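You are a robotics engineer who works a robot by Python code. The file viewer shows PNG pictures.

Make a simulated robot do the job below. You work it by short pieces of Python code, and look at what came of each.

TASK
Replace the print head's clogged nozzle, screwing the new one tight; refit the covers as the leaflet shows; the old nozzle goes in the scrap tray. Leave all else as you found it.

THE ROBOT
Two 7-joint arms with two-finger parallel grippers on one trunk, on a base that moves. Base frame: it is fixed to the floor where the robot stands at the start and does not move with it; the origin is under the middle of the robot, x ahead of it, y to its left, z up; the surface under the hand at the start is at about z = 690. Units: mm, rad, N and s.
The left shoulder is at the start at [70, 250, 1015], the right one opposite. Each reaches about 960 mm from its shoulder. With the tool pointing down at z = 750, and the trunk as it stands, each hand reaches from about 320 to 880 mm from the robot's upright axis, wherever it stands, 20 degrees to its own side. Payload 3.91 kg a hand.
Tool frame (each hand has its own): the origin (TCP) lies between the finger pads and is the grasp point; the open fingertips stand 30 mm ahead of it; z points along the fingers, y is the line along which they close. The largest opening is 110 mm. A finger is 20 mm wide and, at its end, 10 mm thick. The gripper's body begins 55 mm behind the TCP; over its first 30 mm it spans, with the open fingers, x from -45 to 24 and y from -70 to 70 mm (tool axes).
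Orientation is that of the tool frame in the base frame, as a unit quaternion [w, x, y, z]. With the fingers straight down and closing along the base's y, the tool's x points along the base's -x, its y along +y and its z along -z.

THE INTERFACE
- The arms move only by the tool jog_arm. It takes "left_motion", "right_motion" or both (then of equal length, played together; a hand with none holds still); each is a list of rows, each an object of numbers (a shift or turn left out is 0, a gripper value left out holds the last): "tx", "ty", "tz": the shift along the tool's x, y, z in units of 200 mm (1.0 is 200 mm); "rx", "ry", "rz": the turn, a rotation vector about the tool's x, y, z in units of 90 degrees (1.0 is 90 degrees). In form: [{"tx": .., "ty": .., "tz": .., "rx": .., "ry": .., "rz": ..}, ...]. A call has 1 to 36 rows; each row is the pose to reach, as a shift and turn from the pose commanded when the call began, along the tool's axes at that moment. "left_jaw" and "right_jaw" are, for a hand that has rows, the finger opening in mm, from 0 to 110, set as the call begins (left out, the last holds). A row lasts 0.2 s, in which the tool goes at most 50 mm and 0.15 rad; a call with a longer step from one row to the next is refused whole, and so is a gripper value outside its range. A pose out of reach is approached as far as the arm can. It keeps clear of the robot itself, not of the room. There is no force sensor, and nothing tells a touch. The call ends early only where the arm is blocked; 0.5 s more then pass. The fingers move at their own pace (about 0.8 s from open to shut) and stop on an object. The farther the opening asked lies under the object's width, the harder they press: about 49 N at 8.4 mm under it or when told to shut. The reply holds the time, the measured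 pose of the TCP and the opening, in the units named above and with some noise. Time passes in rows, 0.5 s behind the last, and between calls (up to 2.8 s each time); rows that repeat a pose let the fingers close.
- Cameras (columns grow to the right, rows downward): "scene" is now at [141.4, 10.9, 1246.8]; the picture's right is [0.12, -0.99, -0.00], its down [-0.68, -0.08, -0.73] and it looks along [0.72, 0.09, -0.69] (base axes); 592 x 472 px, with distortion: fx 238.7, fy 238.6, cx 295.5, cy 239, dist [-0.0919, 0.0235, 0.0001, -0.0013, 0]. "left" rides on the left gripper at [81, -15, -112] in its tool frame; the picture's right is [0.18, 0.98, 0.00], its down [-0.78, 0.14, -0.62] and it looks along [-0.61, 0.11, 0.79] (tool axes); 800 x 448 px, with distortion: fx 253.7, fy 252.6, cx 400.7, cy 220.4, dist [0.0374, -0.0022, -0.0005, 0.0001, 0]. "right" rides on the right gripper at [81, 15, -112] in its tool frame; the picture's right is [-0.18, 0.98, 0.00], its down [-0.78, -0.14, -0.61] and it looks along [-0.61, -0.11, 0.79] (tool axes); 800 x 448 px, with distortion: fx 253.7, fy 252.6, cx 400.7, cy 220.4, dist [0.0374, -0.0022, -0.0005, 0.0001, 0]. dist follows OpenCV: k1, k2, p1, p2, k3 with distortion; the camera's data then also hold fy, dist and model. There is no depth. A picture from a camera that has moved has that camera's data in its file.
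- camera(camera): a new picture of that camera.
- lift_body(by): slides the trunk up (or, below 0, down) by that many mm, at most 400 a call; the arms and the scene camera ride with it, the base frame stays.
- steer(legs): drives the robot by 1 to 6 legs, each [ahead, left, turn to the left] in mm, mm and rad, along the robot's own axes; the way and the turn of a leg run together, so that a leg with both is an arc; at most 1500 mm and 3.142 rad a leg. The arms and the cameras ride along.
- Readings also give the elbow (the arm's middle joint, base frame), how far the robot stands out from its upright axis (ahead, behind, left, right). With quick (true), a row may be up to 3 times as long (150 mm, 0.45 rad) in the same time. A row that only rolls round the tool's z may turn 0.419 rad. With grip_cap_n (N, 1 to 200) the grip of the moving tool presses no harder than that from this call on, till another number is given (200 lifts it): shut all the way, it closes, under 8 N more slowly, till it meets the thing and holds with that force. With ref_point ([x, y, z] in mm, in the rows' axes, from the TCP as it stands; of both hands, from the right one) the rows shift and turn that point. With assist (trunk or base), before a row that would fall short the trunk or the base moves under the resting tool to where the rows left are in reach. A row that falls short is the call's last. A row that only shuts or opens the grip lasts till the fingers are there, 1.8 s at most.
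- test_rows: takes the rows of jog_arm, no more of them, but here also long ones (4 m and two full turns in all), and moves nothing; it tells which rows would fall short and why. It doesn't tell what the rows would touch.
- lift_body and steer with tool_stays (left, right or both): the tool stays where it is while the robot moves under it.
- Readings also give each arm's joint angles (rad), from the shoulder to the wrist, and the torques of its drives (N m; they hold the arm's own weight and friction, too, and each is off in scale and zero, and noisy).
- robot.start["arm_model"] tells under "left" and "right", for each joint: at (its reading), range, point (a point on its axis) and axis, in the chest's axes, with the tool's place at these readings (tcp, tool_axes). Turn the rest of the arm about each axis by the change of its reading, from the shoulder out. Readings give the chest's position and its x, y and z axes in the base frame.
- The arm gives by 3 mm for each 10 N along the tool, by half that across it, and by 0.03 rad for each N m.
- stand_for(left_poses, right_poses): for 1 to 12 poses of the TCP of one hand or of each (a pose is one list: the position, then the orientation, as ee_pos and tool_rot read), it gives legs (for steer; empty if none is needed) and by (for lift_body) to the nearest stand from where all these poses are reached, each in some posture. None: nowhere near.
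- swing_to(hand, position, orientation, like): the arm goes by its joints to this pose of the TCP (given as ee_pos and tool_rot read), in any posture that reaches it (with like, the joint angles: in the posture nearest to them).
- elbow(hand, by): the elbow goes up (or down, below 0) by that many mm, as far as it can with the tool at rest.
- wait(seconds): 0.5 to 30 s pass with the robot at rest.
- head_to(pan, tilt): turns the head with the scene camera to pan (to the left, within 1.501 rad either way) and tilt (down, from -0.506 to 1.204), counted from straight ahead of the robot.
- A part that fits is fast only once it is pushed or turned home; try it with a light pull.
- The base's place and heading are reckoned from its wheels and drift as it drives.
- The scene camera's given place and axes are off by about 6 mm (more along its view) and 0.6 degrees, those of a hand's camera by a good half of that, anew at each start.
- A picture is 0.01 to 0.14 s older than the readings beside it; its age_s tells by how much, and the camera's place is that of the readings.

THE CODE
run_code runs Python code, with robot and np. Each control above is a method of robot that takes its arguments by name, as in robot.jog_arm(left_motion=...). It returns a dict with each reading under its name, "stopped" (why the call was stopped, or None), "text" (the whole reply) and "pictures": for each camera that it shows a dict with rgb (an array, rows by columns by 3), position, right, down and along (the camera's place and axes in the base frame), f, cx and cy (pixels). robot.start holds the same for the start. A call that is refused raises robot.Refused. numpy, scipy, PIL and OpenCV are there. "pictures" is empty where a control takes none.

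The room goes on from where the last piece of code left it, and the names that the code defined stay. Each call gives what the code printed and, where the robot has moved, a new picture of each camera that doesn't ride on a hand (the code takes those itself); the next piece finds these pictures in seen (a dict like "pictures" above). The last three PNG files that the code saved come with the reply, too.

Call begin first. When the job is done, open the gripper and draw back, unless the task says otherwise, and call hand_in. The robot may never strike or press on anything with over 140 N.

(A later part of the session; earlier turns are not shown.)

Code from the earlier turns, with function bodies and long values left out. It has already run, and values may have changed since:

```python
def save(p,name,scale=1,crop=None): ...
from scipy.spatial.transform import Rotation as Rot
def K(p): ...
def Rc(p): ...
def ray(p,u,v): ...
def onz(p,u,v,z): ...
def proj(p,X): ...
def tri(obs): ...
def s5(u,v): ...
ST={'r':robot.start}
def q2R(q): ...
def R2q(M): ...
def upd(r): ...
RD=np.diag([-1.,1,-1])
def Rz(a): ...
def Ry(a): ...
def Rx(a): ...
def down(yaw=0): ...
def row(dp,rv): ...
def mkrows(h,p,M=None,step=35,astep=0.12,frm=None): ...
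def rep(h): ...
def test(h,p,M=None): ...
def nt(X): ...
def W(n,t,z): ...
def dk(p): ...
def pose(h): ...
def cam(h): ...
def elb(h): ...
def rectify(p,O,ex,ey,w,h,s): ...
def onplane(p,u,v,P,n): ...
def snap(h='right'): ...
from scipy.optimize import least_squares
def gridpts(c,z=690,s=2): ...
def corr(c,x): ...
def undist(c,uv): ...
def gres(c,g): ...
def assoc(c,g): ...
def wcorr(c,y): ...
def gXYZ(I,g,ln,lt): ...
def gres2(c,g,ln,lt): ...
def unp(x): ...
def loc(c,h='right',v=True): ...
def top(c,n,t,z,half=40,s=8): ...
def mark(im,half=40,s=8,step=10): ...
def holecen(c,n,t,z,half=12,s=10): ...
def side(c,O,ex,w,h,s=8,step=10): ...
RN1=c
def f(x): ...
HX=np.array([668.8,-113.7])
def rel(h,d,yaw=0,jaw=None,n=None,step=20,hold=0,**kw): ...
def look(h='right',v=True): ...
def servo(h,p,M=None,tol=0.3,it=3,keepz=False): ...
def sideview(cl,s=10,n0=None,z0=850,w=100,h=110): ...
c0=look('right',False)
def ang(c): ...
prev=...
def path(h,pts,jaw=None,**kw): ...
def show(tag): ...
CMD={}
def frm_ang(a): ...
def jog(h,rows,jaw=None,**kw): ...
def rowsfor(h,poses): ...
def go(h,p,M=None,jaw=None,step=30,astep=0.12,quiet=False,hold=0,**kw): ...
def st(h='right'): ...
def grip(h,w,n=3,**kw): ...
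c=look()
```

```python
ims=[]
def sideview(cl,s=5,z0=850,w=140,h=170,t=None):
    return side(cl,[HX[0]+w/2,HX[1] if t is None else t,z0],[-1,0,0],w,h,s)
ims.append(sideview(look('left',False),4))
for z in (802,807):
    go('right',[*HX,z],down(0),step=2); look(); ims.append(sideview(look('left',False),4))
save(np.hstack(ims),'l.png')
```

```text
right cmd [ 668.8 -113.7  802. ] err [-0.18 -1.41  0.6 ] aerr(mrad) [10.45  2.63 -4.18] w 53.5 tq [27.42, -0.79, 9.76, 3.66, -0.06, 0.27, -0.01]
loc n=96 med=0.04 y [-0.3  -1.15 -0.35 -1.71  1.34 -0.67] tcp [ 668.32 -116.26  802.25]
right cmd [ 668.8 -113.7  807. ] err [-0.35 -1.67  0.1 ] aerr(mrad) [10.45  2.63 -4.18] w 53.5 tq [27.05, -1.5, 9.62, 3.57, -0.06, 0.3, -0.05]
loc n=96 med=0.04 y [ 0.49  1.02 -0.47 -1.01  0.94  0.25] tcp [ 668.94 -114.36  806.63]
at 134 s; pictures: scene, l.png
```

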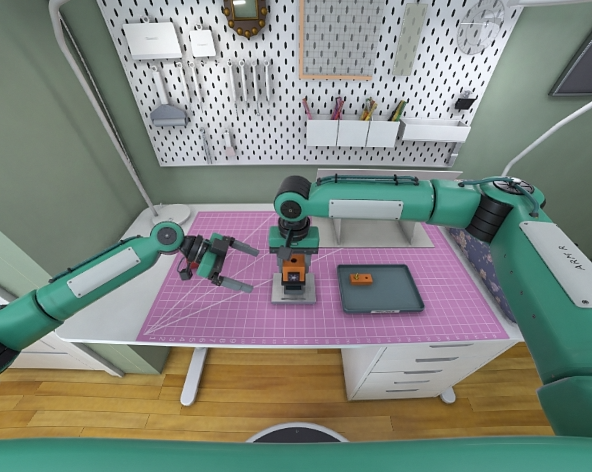

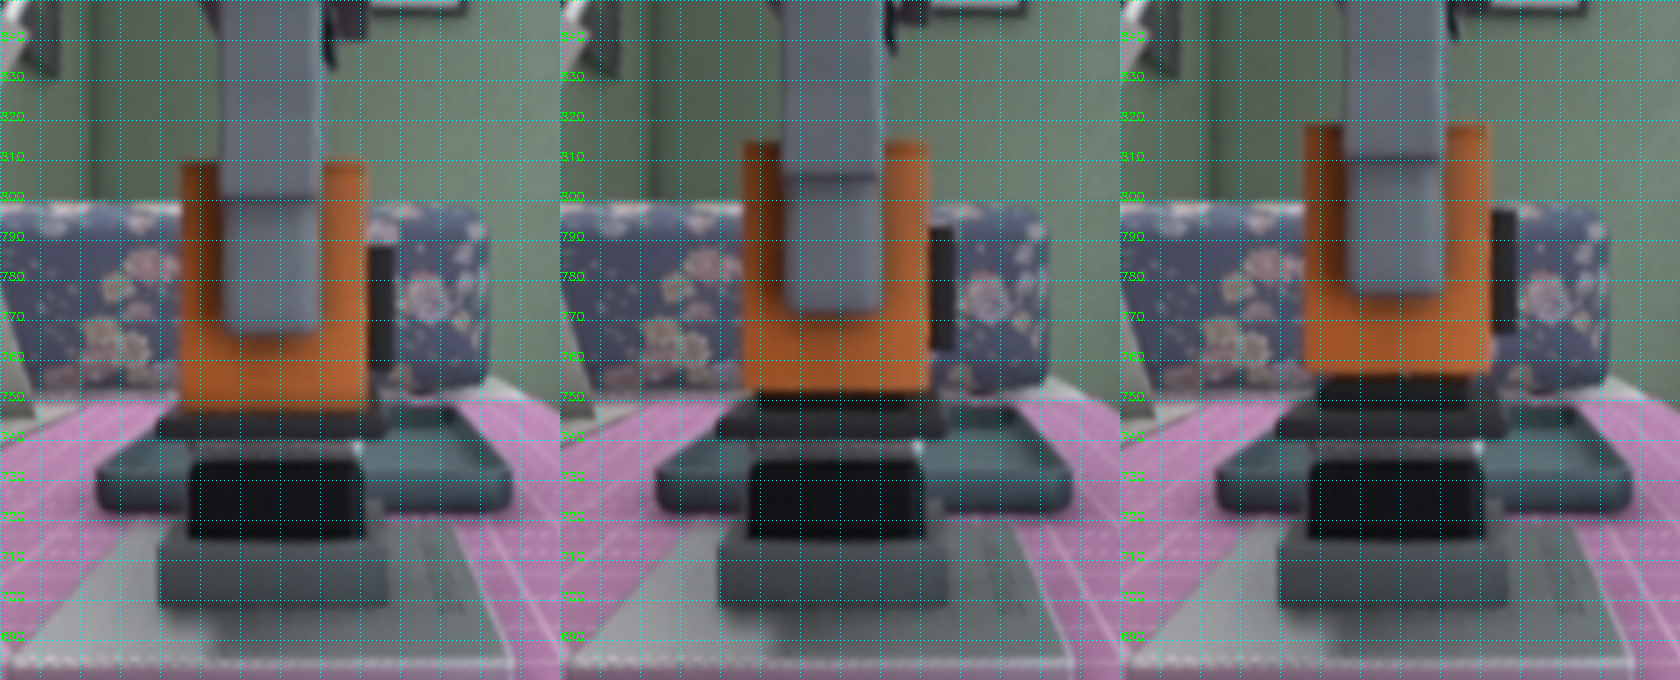

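```python
go('right',[*HX,880],down(0),step=8)
cl=look('left'); LS_sock=cl; save(sideview(cl,10,830,100,100),'l.png')
save(side(RN1,[680.3,-265,745],[0,-1,0],90,60,10),'b.png')
go('right',[640,-410,880],down(0))
go('right',[640,-410,760],down(0))
c=look(); save(c,'r.png',1.5)
```

```text
right cmd [ 668.8 -113.7  880. ] err [ 0.38 -2.39 -0.3 ] aerr(mrad) [10.45  2.63 -4.18] w 53.5 tq [27.15, -1.49, 9.58, 2.42, -0.01, 0.26, -0.08]
loc n=75 med=0.05 y [-2.37  1.79  0.45 -1.48 -2.23  0.83] tcp [663.28  12.62 796.95]
right cmd [ 640. -410.  880.] err [-2.51  1.82 -0.8 ] aerr(mrad) [10.71  4.62 -4.18] w 53.5 tq [19.58, -2.7, 9.08, 3.24, -0.06, 0.33, -0.01]
right cmd [ 640. -410.  760.] err [-2.13 -1.71 -3.2 ] aerr(mrad) [10.71  4.62 -4.18] w 53.5 tq [20.44, 0.52, 8.8, 5.02, -0.09, 0.38, -0.02]
loc n=104 med=0.04 y [ 0.68 -0.9   0.5  -0.82  1.39 -0.16] tcp [ 638.54 -412.61  757.3 ]
at 140 s; pictures: scene, l.png, b.png, r.png
```

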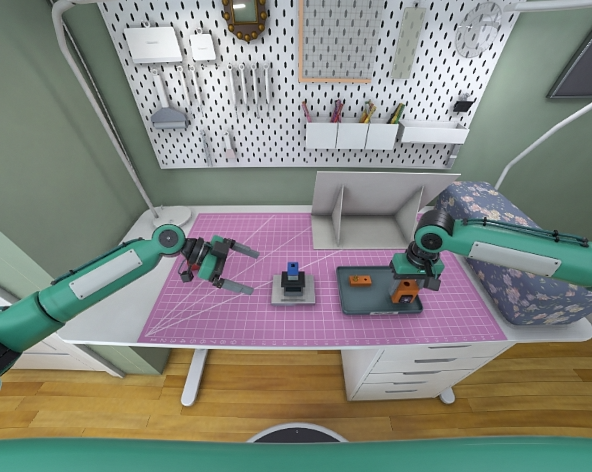

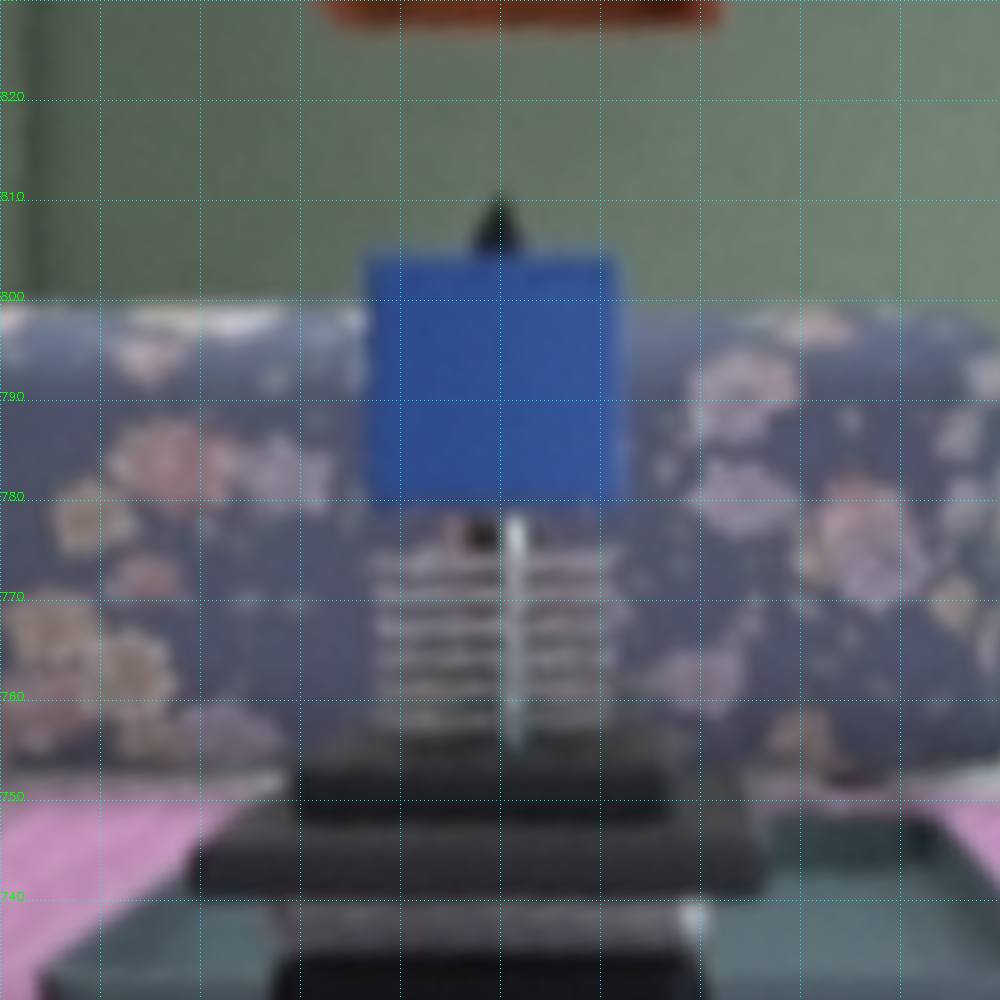

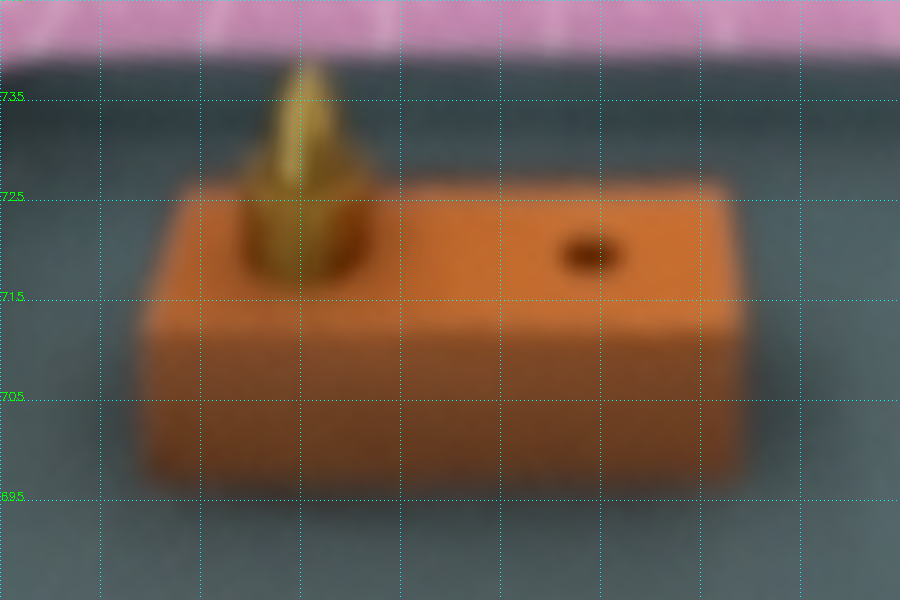

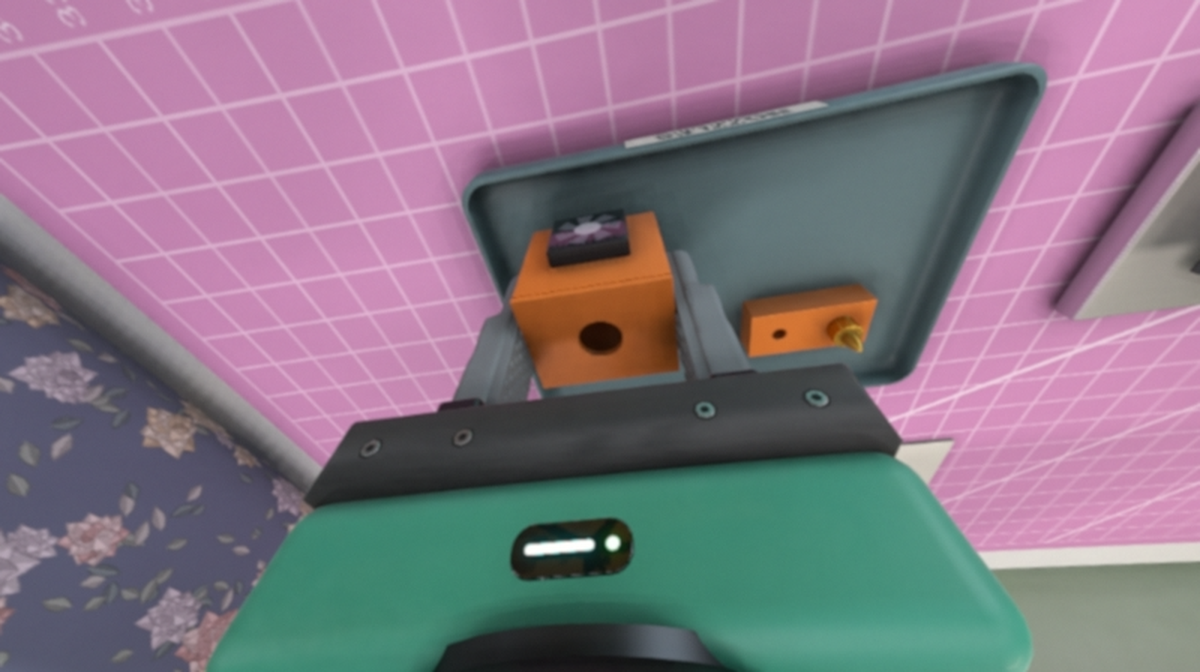

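```python
HIST={'right':[], 'left':[]}
def logp(h='right',c=None):
    p,Mm=(c['tp'],c['tR']) if c is not None else pose(h)
    HIST[h].append([CMD[h][0].copy(),CMD[h][1].copy(),p.copy(),Mm.copy()])
def resync(h='right',last=12):
    H=HIST[h][-last:]; c0=CMD[h][0]
    def f(x):
        E=Rot.from_rotvec(x[3:]*1e-3).as_matrix()
        return np.concatenate([np.r_[(E@(a-c0)+c0+x[:3]-p)/1.0,Rot.from_matrix(E@A_@Mm.T).as_rotvec()*1e3/4] for a,A_,p,Mm in H])
    s=least_squares(f,np.zeros(6),loss='soft_l1'); x=s.x; E=Rot.from_rotvec(x[3:]*1e-3).as_matrix()
    for e in HIST[h]: e[0]=E@(e[0]-c0)+c0+x[:3]; e[1]=E@e[1]
    CMD[h]=(c0+x[:3],E@CMD[h][1]); print('resync',x,'rms',np.sqrt((s.fun.reshape(-1,6)**2).mean(0))*[1,1,1,4,4,4])
logp('right',c)
for zc,pt,a in [(830,[670.54,-113.1,830.],[8.2,.9,3.7]),(798,[668.33,-113.14,798.48],[7.9,-1,3.7]),(807,[668.94,-114.36,806.63],[10,3,-4])]:
    HIST['right'].append([np.array([*HX,zc]),RD.copy(),np.array(pt),Rot.from_rotvec(np.array(a)*1e-3).as_matrix()@RD])
resync()
go('right',[640,-410,750],down(0),step=5); c=look(); logp('right',c)
go('right',[640,-410,743.5],down(0),step=3); c=look()
```

```text
resync [-0.68  0.23 -2.58  8.9   2.43 -1.84] rms [0.96 1.57 0.31 0.96 2.62 4.24]
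right cmd [ 640. -410.  750.] err [-1.29 -2.04 -0.8 ] aerr(mrad) [ 2.25  1.72 -2.2 ] w 53.5 tq [20.78, -0.15, 9.05, 4.48, -0.09, 0.24, -0.01]
loc n=92 med=0.04 y [ 1.11 -0.03  0.09  1.16 -0.13 -1.23] tcp [ 639.82 -412.07  749.29]
right cmd [ 640.  -410.   743.5] err [-0.51 -0.7   1.4 ] aerr(mrad) [ 2.25  1.72 -2.2 ] w 53.5 tq [19.83, 0.49, 8.69, 4.76, -0.17, 0.42, -0.1]
loc n=88 med=0.04 y [ 1.77 -0.69  0.53  1.52  1.56 -0.53] tcp [ 641.26 -411.39  745.43]
at 142 s; pictures: scene
```

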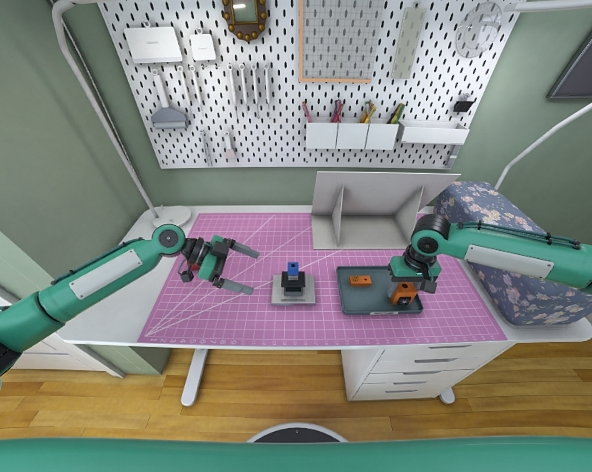

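```python
grip('right',80); c=look(); logp('right',c)
go('right',[640,-410,810],down(0),step=15); c=look(); logp('right',c); SHV=c
go('right',[640,-410,860],down(0))
go('right',[690,-113.7,860],down(0),jaw=50); c1=look(); logp('right',c1)
go('right',[*HX,850],down(0)); c2=look(); logp('right',c2)
resync()
save(np.hstack([mark(top(cc,*HX,803,30,10),30,10) for cc in (c1,c2)]),'b.png'); save(c1,'r.png',1.5)
```

```text
right cmd [ 640.  -410.   743.5] err [-0.97 -0.88  1.5 ] aerr(mrad) [ 3.43 -4.5  -4.18] w 80.3 tq [19.85, -0.13, 8.56, 4.85, -0.11, 0.34, -0.07]
loc n=85 med=0.04 y [ 0.65 -0.33 -0.5  -0.54  0.91  0.66] tcp [ 639.67 -411.22  744.5 ]
right cmd [ 640. -410.  810.] err [-0.98  0.98  3.1 ] aerr(mrad) [ 3.43 -4.5  -4.18] w 80.3 tq [19.34, -1.66, 8.54, 3.45, -0.12, 0.39, -0.07]
loc n=109 med=0.04 y [ 1.04 -0.01 -0.91 -2.25  1.21 -1.13] tcp [ 640.06 -409.02  812.19]
right cmd [ 640. -410.  860.] err [-0.31 -2.62  3.1 ] aerr(mrad) [ 3.43 -4.5  -4.18] w 80.3 tq [19.34, -2.46, 8.52, 2.98, -0.2, 0.35, 0.0]
right cmd [ 690.  -113.7  860. ] err [0.89 0.79 4.  ] aerr(mrad) [-2.51 -3.7   1.77] w 50.6 tq [27.77, -0.76, 9.62, 2.85, -0.02, 0.28, -0.07]
loc n=128 med=0.05 y [ 0.02 -0.78  0.37 -2.31 -0.06 -0.84] tcp [ 690.91 -113.69  864.37]
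right cmd [ 668.8 -113.7  850. ] err [0.19 2.22 3.6 ] aerr(mrad) [-2.78 -5.68  1.77] w 50.6 tq [26.23, -1.28, 9.32, 2.89, -0.05, 0.3, -0.08]
loc n=125 med=0.05 y [-0.64  0.71  0.41  0.19  0.57  0.56] tcp [ 668.35 -110.77  854.01]
resync [ 0.05 -0.    0.74 -0.07 -1.77 -1.1 ] rms [0.71 1.68 1.84 2.48 2.77 3.88]
at 150 s; pictures: scene, b.png, r.png
```

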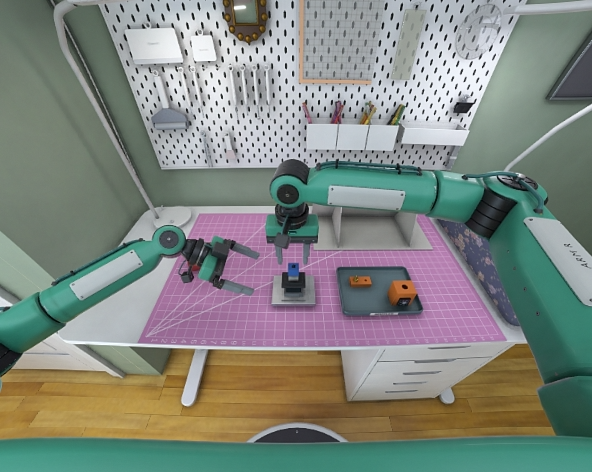

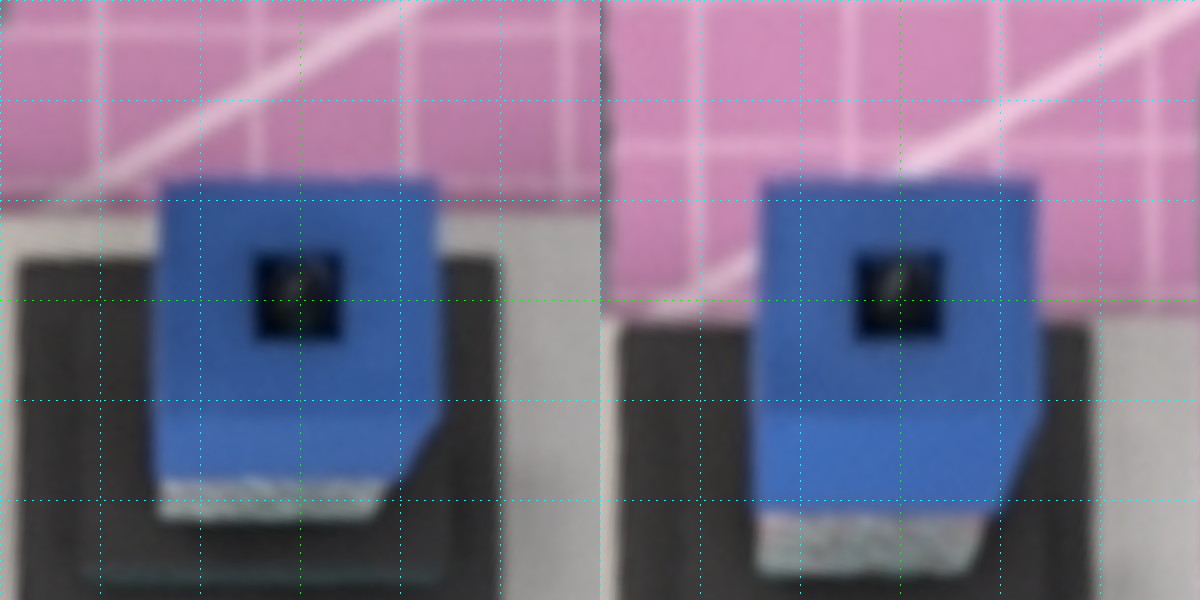

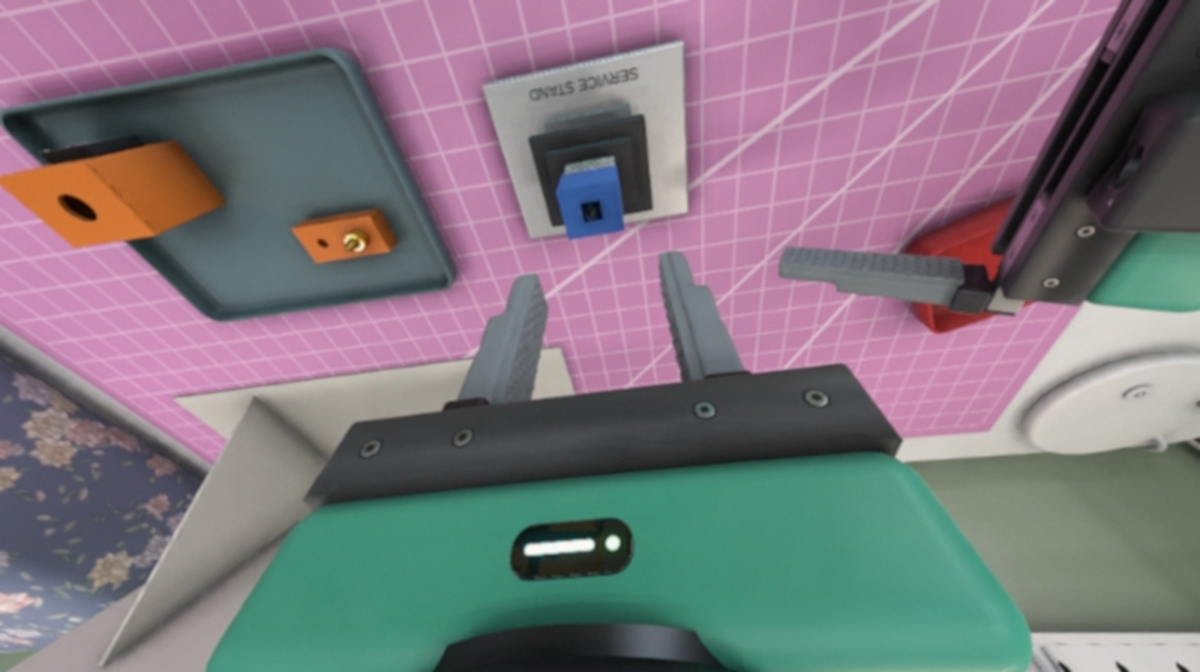

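```python
resync(last=3)
go('right',[*HX,835],down(0),step=10); c=look(); logp('right',c); resync(last=4)
go('right',[*HX,813],down(0),step=8); c=look(); logp('right',c)
grip('right',0,grip_cap_n=20); c=look(); SK_grip=c
ims=[sideview(look('left',False),6,850,80,110)]
for z in (818,826):
    go('right',[*HX,z],down(0),step=2); c=look(); ims.append(sideview(look('left',False),6,850,80,110))
save(np.hstack(ims),'l.png'); save(c,'r.png',1.5)
```

```text
resync [ 0.11  1.11  2.95 -0.06 -2.4   0.54] rms [0.58 1.23 0.9  3.16 0.78 3.32]
right cmd [ 668.8 -113.7  835. ] err [ 1.04 -1.12 -1.7 ] aerr(mrad) [-2.51 -3.7   1.77] w 50.6 tq [26.1, -0.38, 8.98, 3.87, -0.21, 0.43, -0.03]
loc n=119 med=0.05 y [-0.83 -0.06 -1.3  -0.42  0.83 -1.24] tcp [ 669.01 -114.88  832.  ]
resync [ 0.07 -0.41 -0.85 -1.21 -0.7  -0.  ] rms [0.51 1.23 1.49 2.41 1.46 2.89]
right cmd [ 668.8 -113.7  813. ] err [-1.07 -2.41 -2.  ] aerr(mrad) [-3.17  6.48  1.77] w 50.6 tq [26.06, -0.72, 9.14, 4.12, -0.18, 0.43, -0.09]
loc n=102 med=0.05 y [-1.35  0.14  0.51 -0.86  1.33 -1.45] tcp [ 666.38 -115.97  811.51]
right cmd [ 668.8 -113.7  813. ] err [-1.48 -1.26 -1.6 ] aerr(mrad) [0.53 3.96 3.75] w 27.4 tq [26.65, 0.68, 8.86, 3.89, -0.16, -0.33, -0.06]
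loc n=111 med=0.04 y [ 0.6   0.33 -0.49 -0.53  1.79 -0.54] tcp [ 667.91 -114.64  810.91]
right cmd [ 668.8 -113.7  818. ] err [-1.38 -2.02 -2.5 ] aerr(mrad) [-3.7   2.51  1.77] w 27.4 tq [27.31, -0.65, 9.42, 4.03, -0.06, 0.07, -0.04]
loc n=105 med=0.03 y [ 0.06  1.26 -1.54 -0.62  1.37  0.14] tcp [ 667.48 -114.45  813.96]
right cmd [ 668.8 -113.7  826. ] err [-0.35 -0.53 -3.7 ] aerr(mrad) [-3.7   2.51  1.77] w 27.4 tq [26.93, -0.65, 9.42, 4.0, -0.17, 0.4, -0.01]
loc n=123 med=0.04 y [-0.84  2.01 -1.2   0.5   1.75 -2.09] tcp [ 667.61 -112.22  821.1 ]
at 156 s; pictures: scene, l.png, r.png
```

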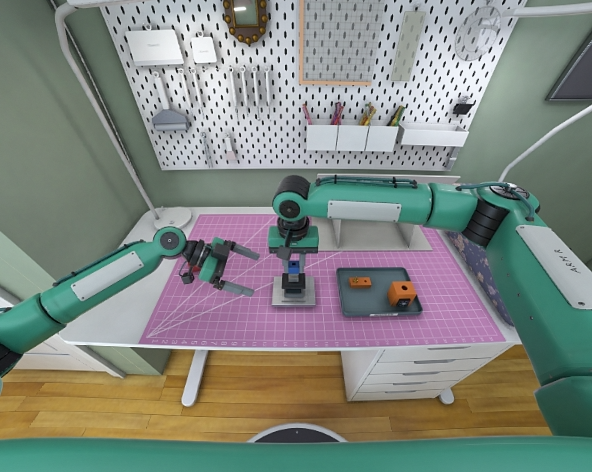

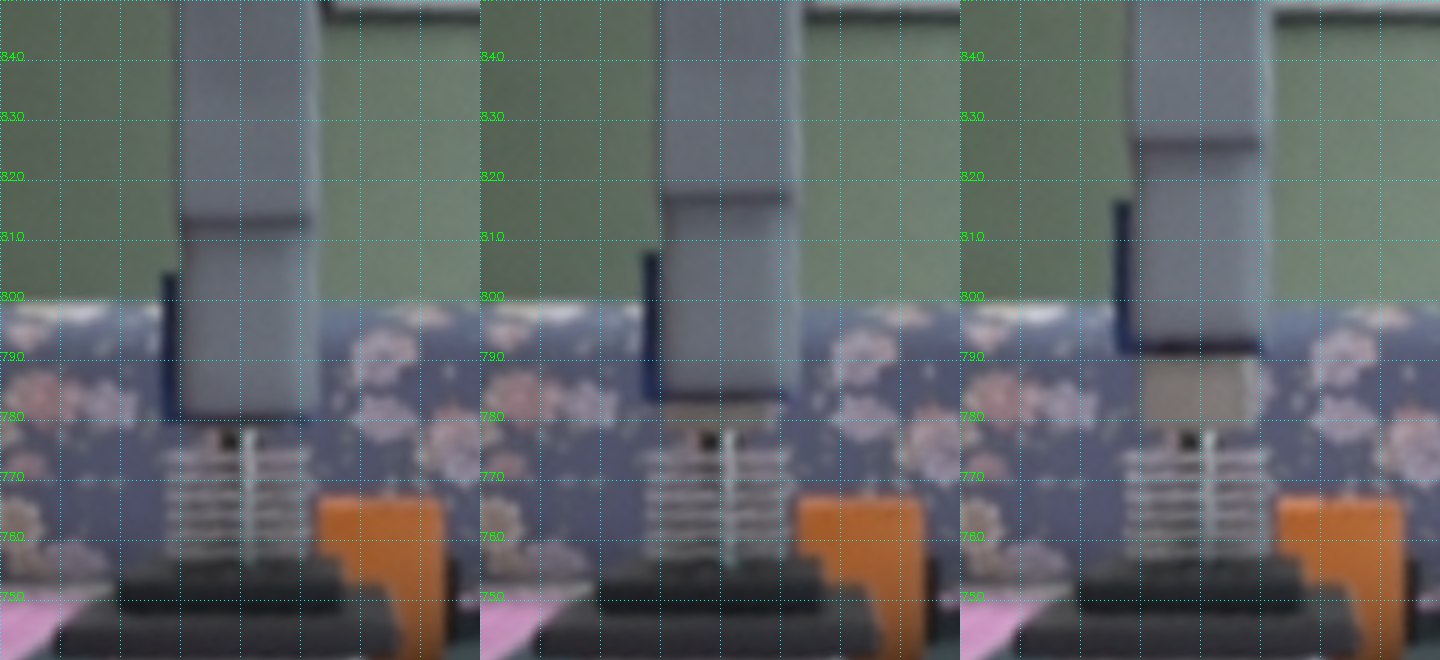

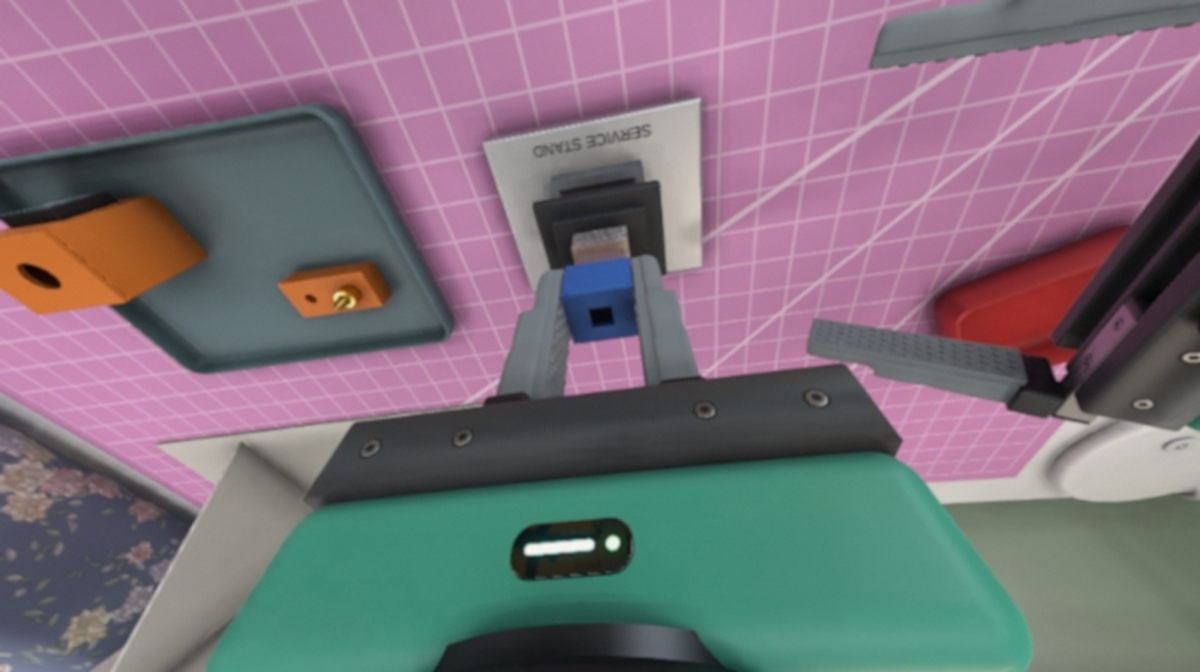

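```python
go('right',[*HX,865],down(0),step=6); c=look(); logp('right',c)
cl=look('left'); LS_noz=cl; save(sideview(cl,16,820,60,60),'l.png')
go('right',[630,-305,865],down(0)); c=look(); logp('right',c)
go('right',[630,-305,745],down(0)); c=look(); logp('right',c); resync(last=3)
go('right',[630,-305,733],down(0),step=4); c=look(); logp('right',c)
print(ST['r']['chest position'])
```

```text
right cmd [ 668.8 -113.7  865. ] err [-0.35 -0.53 -3.  ] aerr(mrad) [-3.7   2.51  1.77] w 27.4 tq [27.11, -1.06, 9.76, 3.05, -0.07, 0.31, -0.03]
loc n=130 med=0.05 y [ 0.02  0.45  0.04 -0.81  1.05  0.21] tcp [ 668.47 -113.79  862.04]
loc n=83 med=0.05 y [-2.3   1.91  0.41 -1.42 -2.21  0.76] tcp [663.48  12.09 797.81]
right cmd [ 630. -305.  865.] err [ 0.26  0.4  -4.  ] aerr(mrad) [-3.43  4.5   1.77] w 27.4 tq [22.85, -1.93, 8.56, 3.03, -0.12, 0.27, 0.0]
loc n=178 med=0.05 y [ 0.47  0.43 -0.12 -0.63  2.68  0.33] tcp [ 630.73 -304.18  860.88]
right cmd [ 630. -305.  745.] err [ 1.43  0.49 -2.5 ] aerr(mrad) [-3.43  4.5   1.77] w 27.4 tq [21.86, 0.41, 8.28, 5.18, -0.16, 0.43, -0.07]
loc n=103 med=0.04 y [ 0.28 -0.11 -0.43 -0.68  1.16  0.73] tcp [ 631.71 -304.62  742.07]
resync [ 0.38  0.1  -3.01 -3.36  4.7   2.7 ] rms [0.89 0.47 0.82 0.89 1.67 0.55]
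right cmd [ 630. -305.  733.] err [1.09 0.79 1.7 ] aerr(mrad) [ 3.7  -2.51  1.77] w 27.4 tq [22.21, -0.16, 8.54, 5.36, -0.16, 0.35, -0.06]
loc n=96 med=0.05 y [ 1.29 -0.5   0.52  0.55 -0.26 -1.56] tcp [ 632.38 -304.71  735.22]
[163.9, -85.5, 1032.1]
at 162 s; pictures: scene, l.png
```

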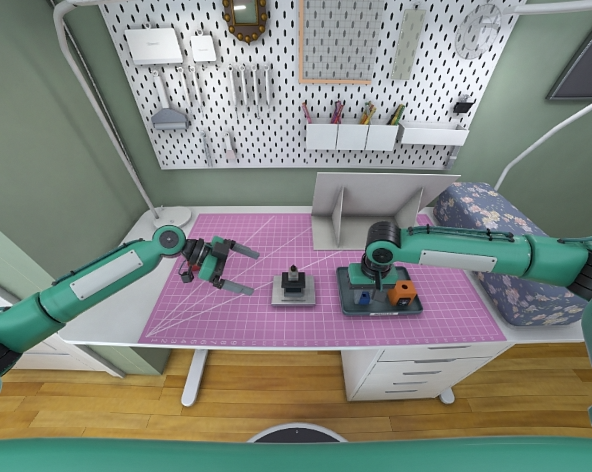

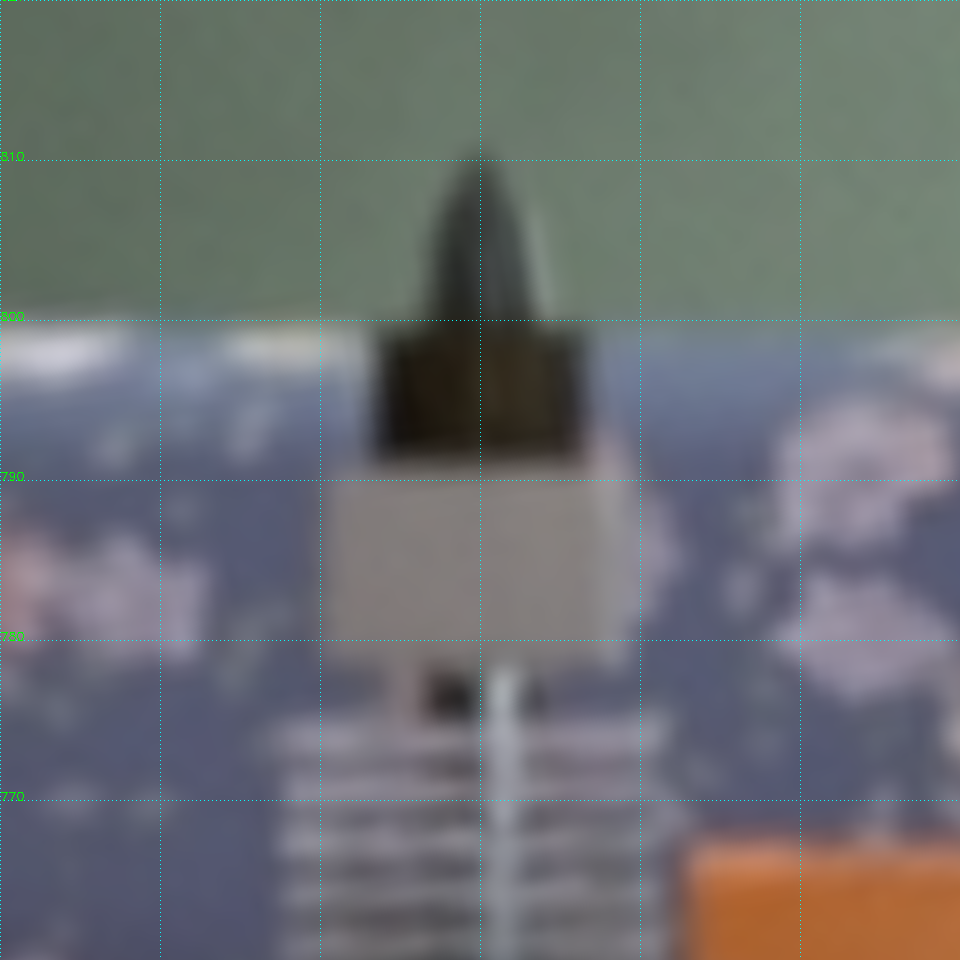

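```python
go('right',[630,-305,724.5],down(0),step=3); c=look()
grip('right',48); c=look()
go('right',[630,-305,775],down(0),step=12); c=look(); SKV=c; save(c,'r.png',1.5)
go('right',[640,-290,860],down(0))
go('right',[720,-113.7,850],down(0),jaw=40); c1=look(); logp('right',c1)
go('right',[*HX,845],down(0)); c2=look(); logp('right',c2)
save(np.hstack([mark(top(cc,*HX,799,15,24),15,24,5) for cc in (c1,c2)]),'b.png')
```

```text
right cmd [ 630.  -305.   724.5] err [-0.16 -1.15  2.5 ] aerr(mrad) [ 3.7  -2.51  1.77] w 27.4 tq [19.71, -0.89, 7.16, 4.87, -0.19, 0.69, 0.0]
loc n=58 med=0.04 y [ 0.09 -0.7  -1.43  0.82 -0.75  0.27] tcp [ 629.92 -306.85  725.57]
right cmd [ 630.  -305.   724.5] err [-1.04 -2.46  1.7 ] aerr(mrad) [ 1.45 -4.23  1.77] w 48.6 tq [21.45, 0.53, 7.81, 5.55, -0.01, 0.38, -0.06]
loc n=88 med=0.05 y [ 0.   -0.49 -0.04 -0.16  2.02  0.5 ] tcp [ 628.96 -307.95  726.16]
right cmd [ 630. -305.  775.] err [-1.88 -2.13 -0.1 ] aerr(mrad) [ 3.7  -2.51  1.77] w 48.6 tq [22.57, -0.75, 8.73, 4.45, -0.11, 0.26, -0.01]
loc n=117 med=0.04 y [ 0.43 -0.97 -0.39 -2.52  0.39  0.2 ] tcp [ 628.55 -308.1   774.51]
right cmd [ 640. -290.  860.] err [-1.53 -3.17  1.5 ] aerr(mrad) [ 3.7  -2.51  1.77] w 48.6 tq [23.27, -1.53, 8.88, 3.28, -0.03, 0.29, -0.07]
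right cmd [ 720.  -113.7  850. ] err [-0.77 -4.78  1.7 ] aerr(mrad) [ 3.7  -2.51 -0.21] w 40.1 tq [27.43, -1.0, 9.45, 4.08, -0.22, 0.45, -0.02]
loc n=123 med=0.04 y [ 0.37  1.51 -1.1  -0.95 -0.08 -0.35] tcp [ 719.6  -116.98  850.6 ]
right cmd [ 668.8 -113.7  845. ] err [-2.27 -2.6  -1.4 ] aerr(mrad) [ 3.7  -2.51 -0.21] w 40.1 tq [26.47, -1.69, 9.73, 3.71, -0.05, 0.29, -0.03]
loc n=129 med=0.05 y [ 0.15  1.02  0.11 -1.28 -0.69  1.08] tcp [ 666.69 -115.28  843.71]
at 170 s; pictures: scene, r.png, b.png
```

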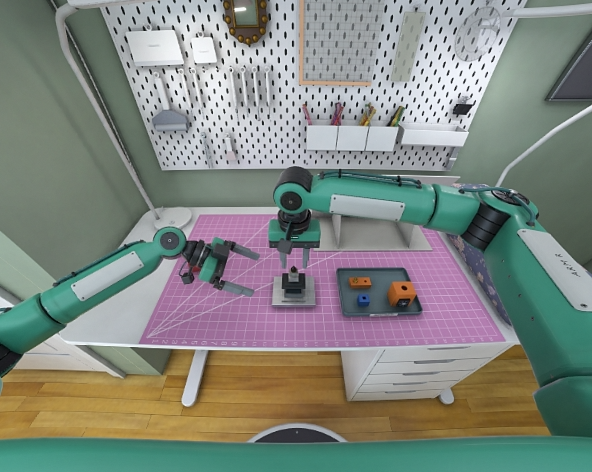

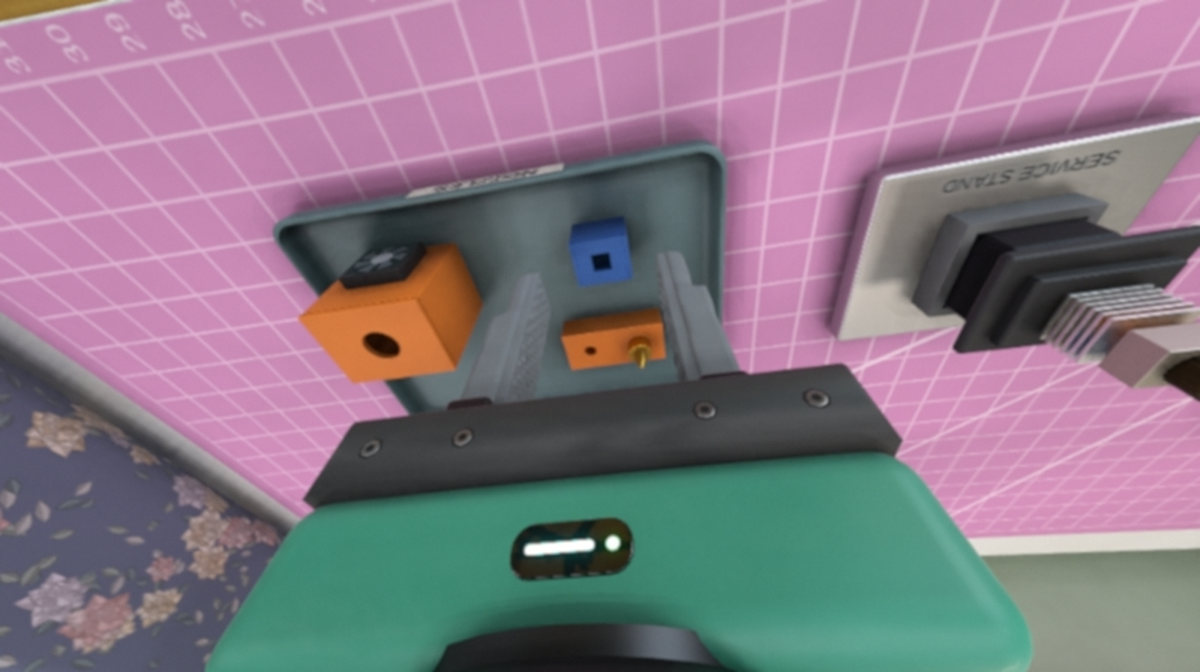

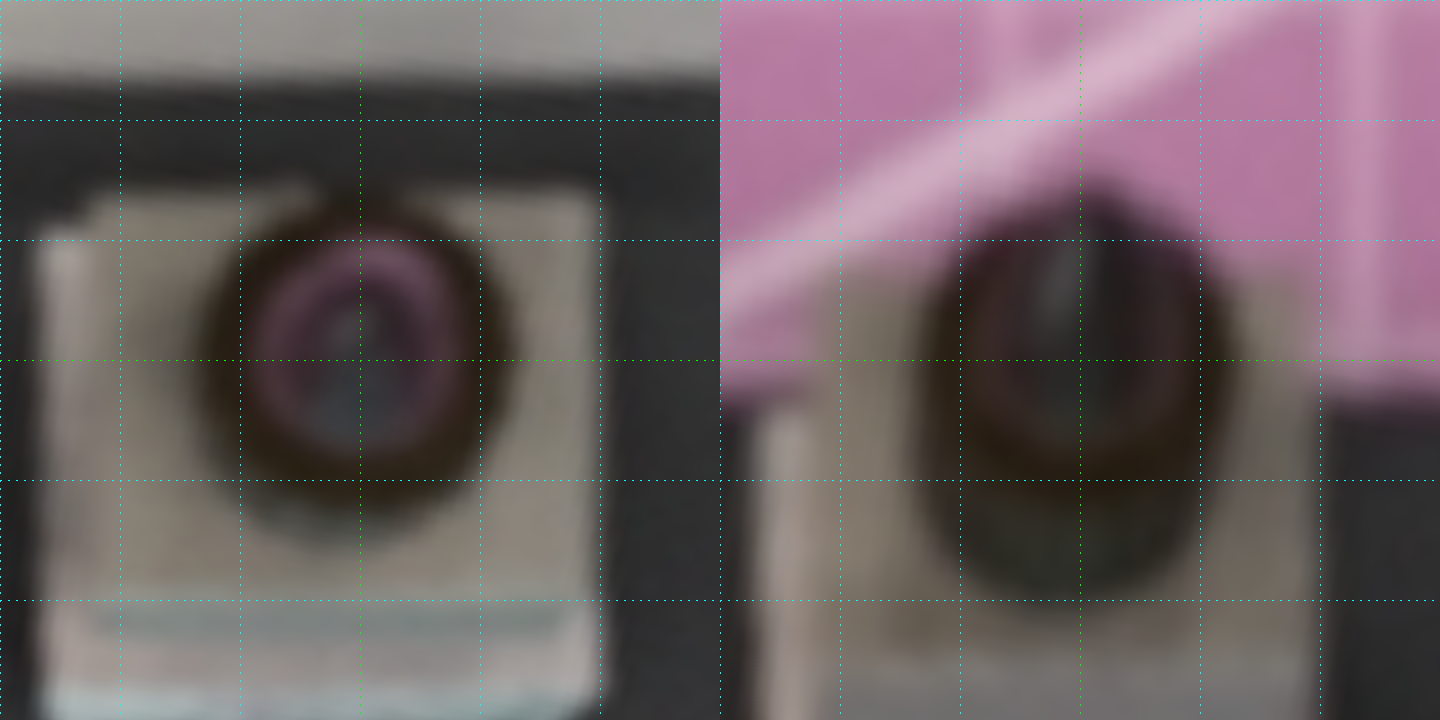

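```python
def shiftcmd(h,dp=(0,0,0),rv=(0,0,0)):
    p,Mm=CMD[h]; CMD[h]=(p+np.array(dp,float),Rot.from_rotvec(np.array(rv,float)*1e-3).as_matrix()@Mm)
def errs(c,h='right'):
    return c['tp']-CMD[h][0], Rot.from_matrix(c['tR']@CMD[h][1].T).as_rotvec()*1e3
def fine(p,M,tol=0.7,ztol=0.7,it=6,g=0.6,ga=0.3,h='right',v=True):
    p=np.array(p,float)
    for i in range(it+1):
        c=look(h,False); e,a=errs(c,h); d=c['tp']-p
        if v: print('  fine',i,'d',d,'a',Rot.from_matrix(c['tR']@M.T).as_rotvec()*1e3)
        if (np.linalg.norm(d[:2])<tol and abs(d[2])<ztol) or i==it: break
        shiftcmd(h,g*e,ga*a); go(h,p,M,step=5,quiet=True,hold=1)
    return c
shiftcmd('right',(-1.5,-2.3,0))
HX=np.array([668.9,-113.65])
go('right',[*HX,845],down(-80),jaw=30)
c=fine([*HX,845],down(-80),tol=1,ztol=1.5)
go('right',[*HX,828],down(-80),step=5)
c=fine([*HX,828],down(-80),tol=0.8,ztol=1.5)
cl=look('left'); save(sideview(cl,12,840,70,70),'l.png'); save(c,'r.png',5,(300,120,500,280))
print(ST['r']['right_joint angles'])
```

```text
right cmd [ 668.9  -113.65  845.  ] err [ 2.4  -0.02  1.5 ] aerr(mrad) [ 2.83 -0.13  0.37] w 29.6 tq [26.66, -1.17, 9.63, 4.53, -0.12, 0.41, -0.07]
  fine 0 d [2.58 1.06 2.1 ] a [ 1.79 -0.29 -0.86]
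  fine 1 d [ 0.18 -1.81  0.2 ] a [1.65 1.19 0.46]
  fine 2 d [-0.01  2.74 -1.58] a [ 3.5  -1.01 -0.82]
  fine 3 d [-0.29 -0.69 -0.78] a [2.71 0.93 1.04]
right cmd [ 668.9  -113.65  828.  ] err [-1.  -2.2 -0.3] aerr(mrad) [ 2.83 -0.13  0.37] w 29.6 tq [26.84, -1.07, 9.44, 4.76, -0.19, 0.43, -0.05]
  fine 0 d [-2.54 -1.51 -0.73] a [1.98 2.42 0.89]
  fine 1 d [ 0.73  0.25 -0.41] a [ 2.77  1.08 -0.49]
loc n=83 med=0.05 y [-2.32  1.9   0.36 -1.49 -2.32  0.74] tcp [663.79  12.92 796.86]
[1.466, 0.307, -1.489, 1.721, 1.477, -1.63, 2.805]
at 177 s; pictures: scene, l.png, r.png
```

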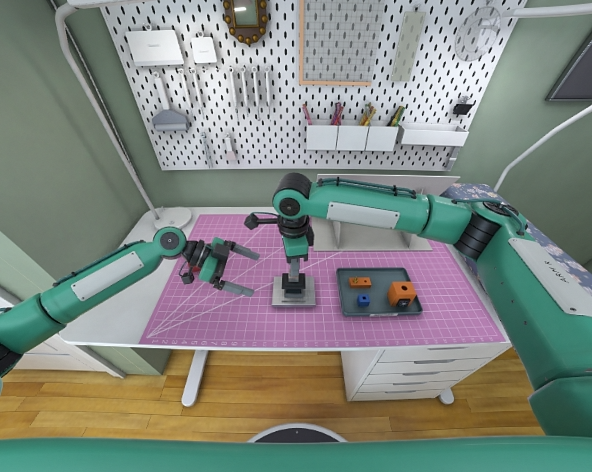

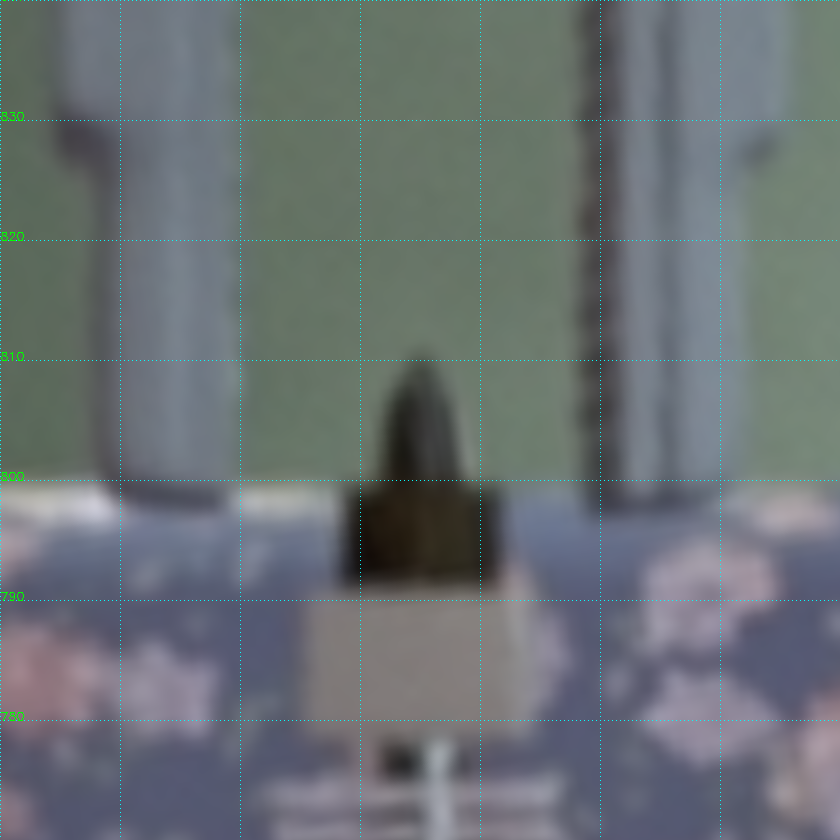

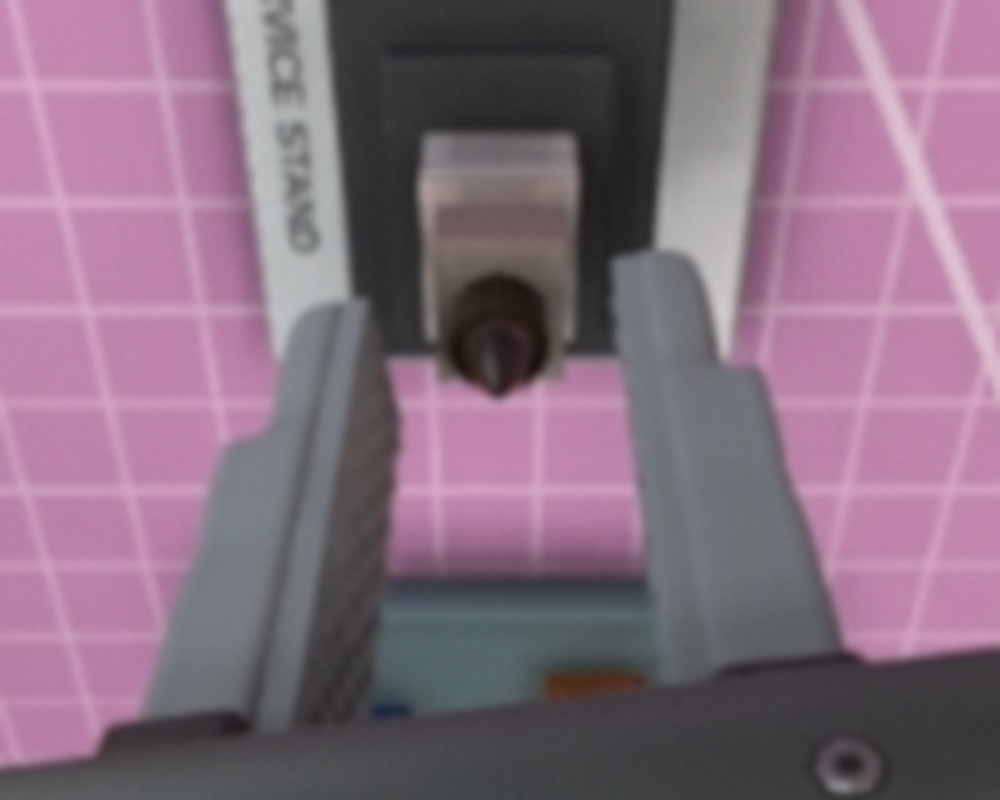

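```python
go('right',[*HX,822.3],down(-80),step=3)
c=fine([*HX,822.3],down(-80),tol=0.8,ztol=0.6)
grip('right',0,grip_cap_n=50); c=look(); N_grip=c
ims=[sideview(look('left',False),8,830,70,70)]; rs=[c['rgb']]
def turn(y0,y1,z0,z1,step=8,xy=None,h='right'):
    xy=HX if xy is None else xy
    n=int(np.ceil(abs(y1-y0)/step)); p0,M0=CMD[h]; Mt=down(y0)
    base=Rot.from_matrix(M0.T@Mt); rows=[]
    for i in range(1,n+1):
        y=y0+(y1-y0)*i/n; z=z0+(z1-z0)*i/n
        rows.append(row(M0.T@(np.array([*xy,z])-p0),Rot.from_matrix(M0.T@down(y)).as_rotvec()))
    assert abs(y1-y0)<175
    r=jog(h,rows); st(h); return r
turn(-80,-40,822.3,822.6,step=5); c=look(); rs.append(c['rgb']); ims.append(sideview(look('left',False),8,830,70,70))
save(np.hstack(ims),'l.png'); save(np.hstack([r_[40:280,280:520] for r_ in rs]),'r.png',3)
```

```text
right cmd [ 668.9  -113.65  822.3 ] err [1.22 0.2  0.6 ] aerr(mrad) [ 2.83 -0.13  0.37] w 29.6 tq [26.46, -1.85, 9.28, 4.35, -0.22, 0.38, 0.01]
  fine 0 d [0.42 0.86 1.29] a [2.64 0.93 0.19]
  fine 1 d [ 1.24 -1.96 -1.5 ] a [ 3.02 -0.19  1.1 ]
  fine 2 d [-0.27  0.85  1.46] a [ 2.79  0.47 -0.74]
  fine 3 d [-0.21  0.83  1.46] a [ 2.83  0.5  -0.74]
  fine 4 d [ 0.37  0.24 -0.21] a [-6.94 -1.86 -0.44]
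right cmd [ 668.9  -113.65  822.3 ] err [ 0.75 -1.12  0.1 ] aerr(mrad) [-8.74 -5.26 -2.39] w 11.9 tq [26.41, -1.28, 9.2, 5.13, 0.08, 0.17, -0.06]
loc n=111 med=0.05 y [-0.72  1.3  -0.32  0.96  1.02 -0.4 ] tcp [ 668.93 -113.47  822.08]
right cmd [ 668.9  -113.65  822.6 ] err [ 0.58 -0.97 -0.1 ] aerr(mrad) [-4.56 -4.39 -0.17] w 11.9 tq [26.93, -3.01, 9.56, 4.78, 0.06, 0.75, -0.06]
loc n=142 med=0.04 y [-0.56 -0.2  -0.05 -0.77  0.19 -0.86] tcp [ 668.92 -114.82  822.45]
at 182 s; pictures: scene, l.png, r.png
```

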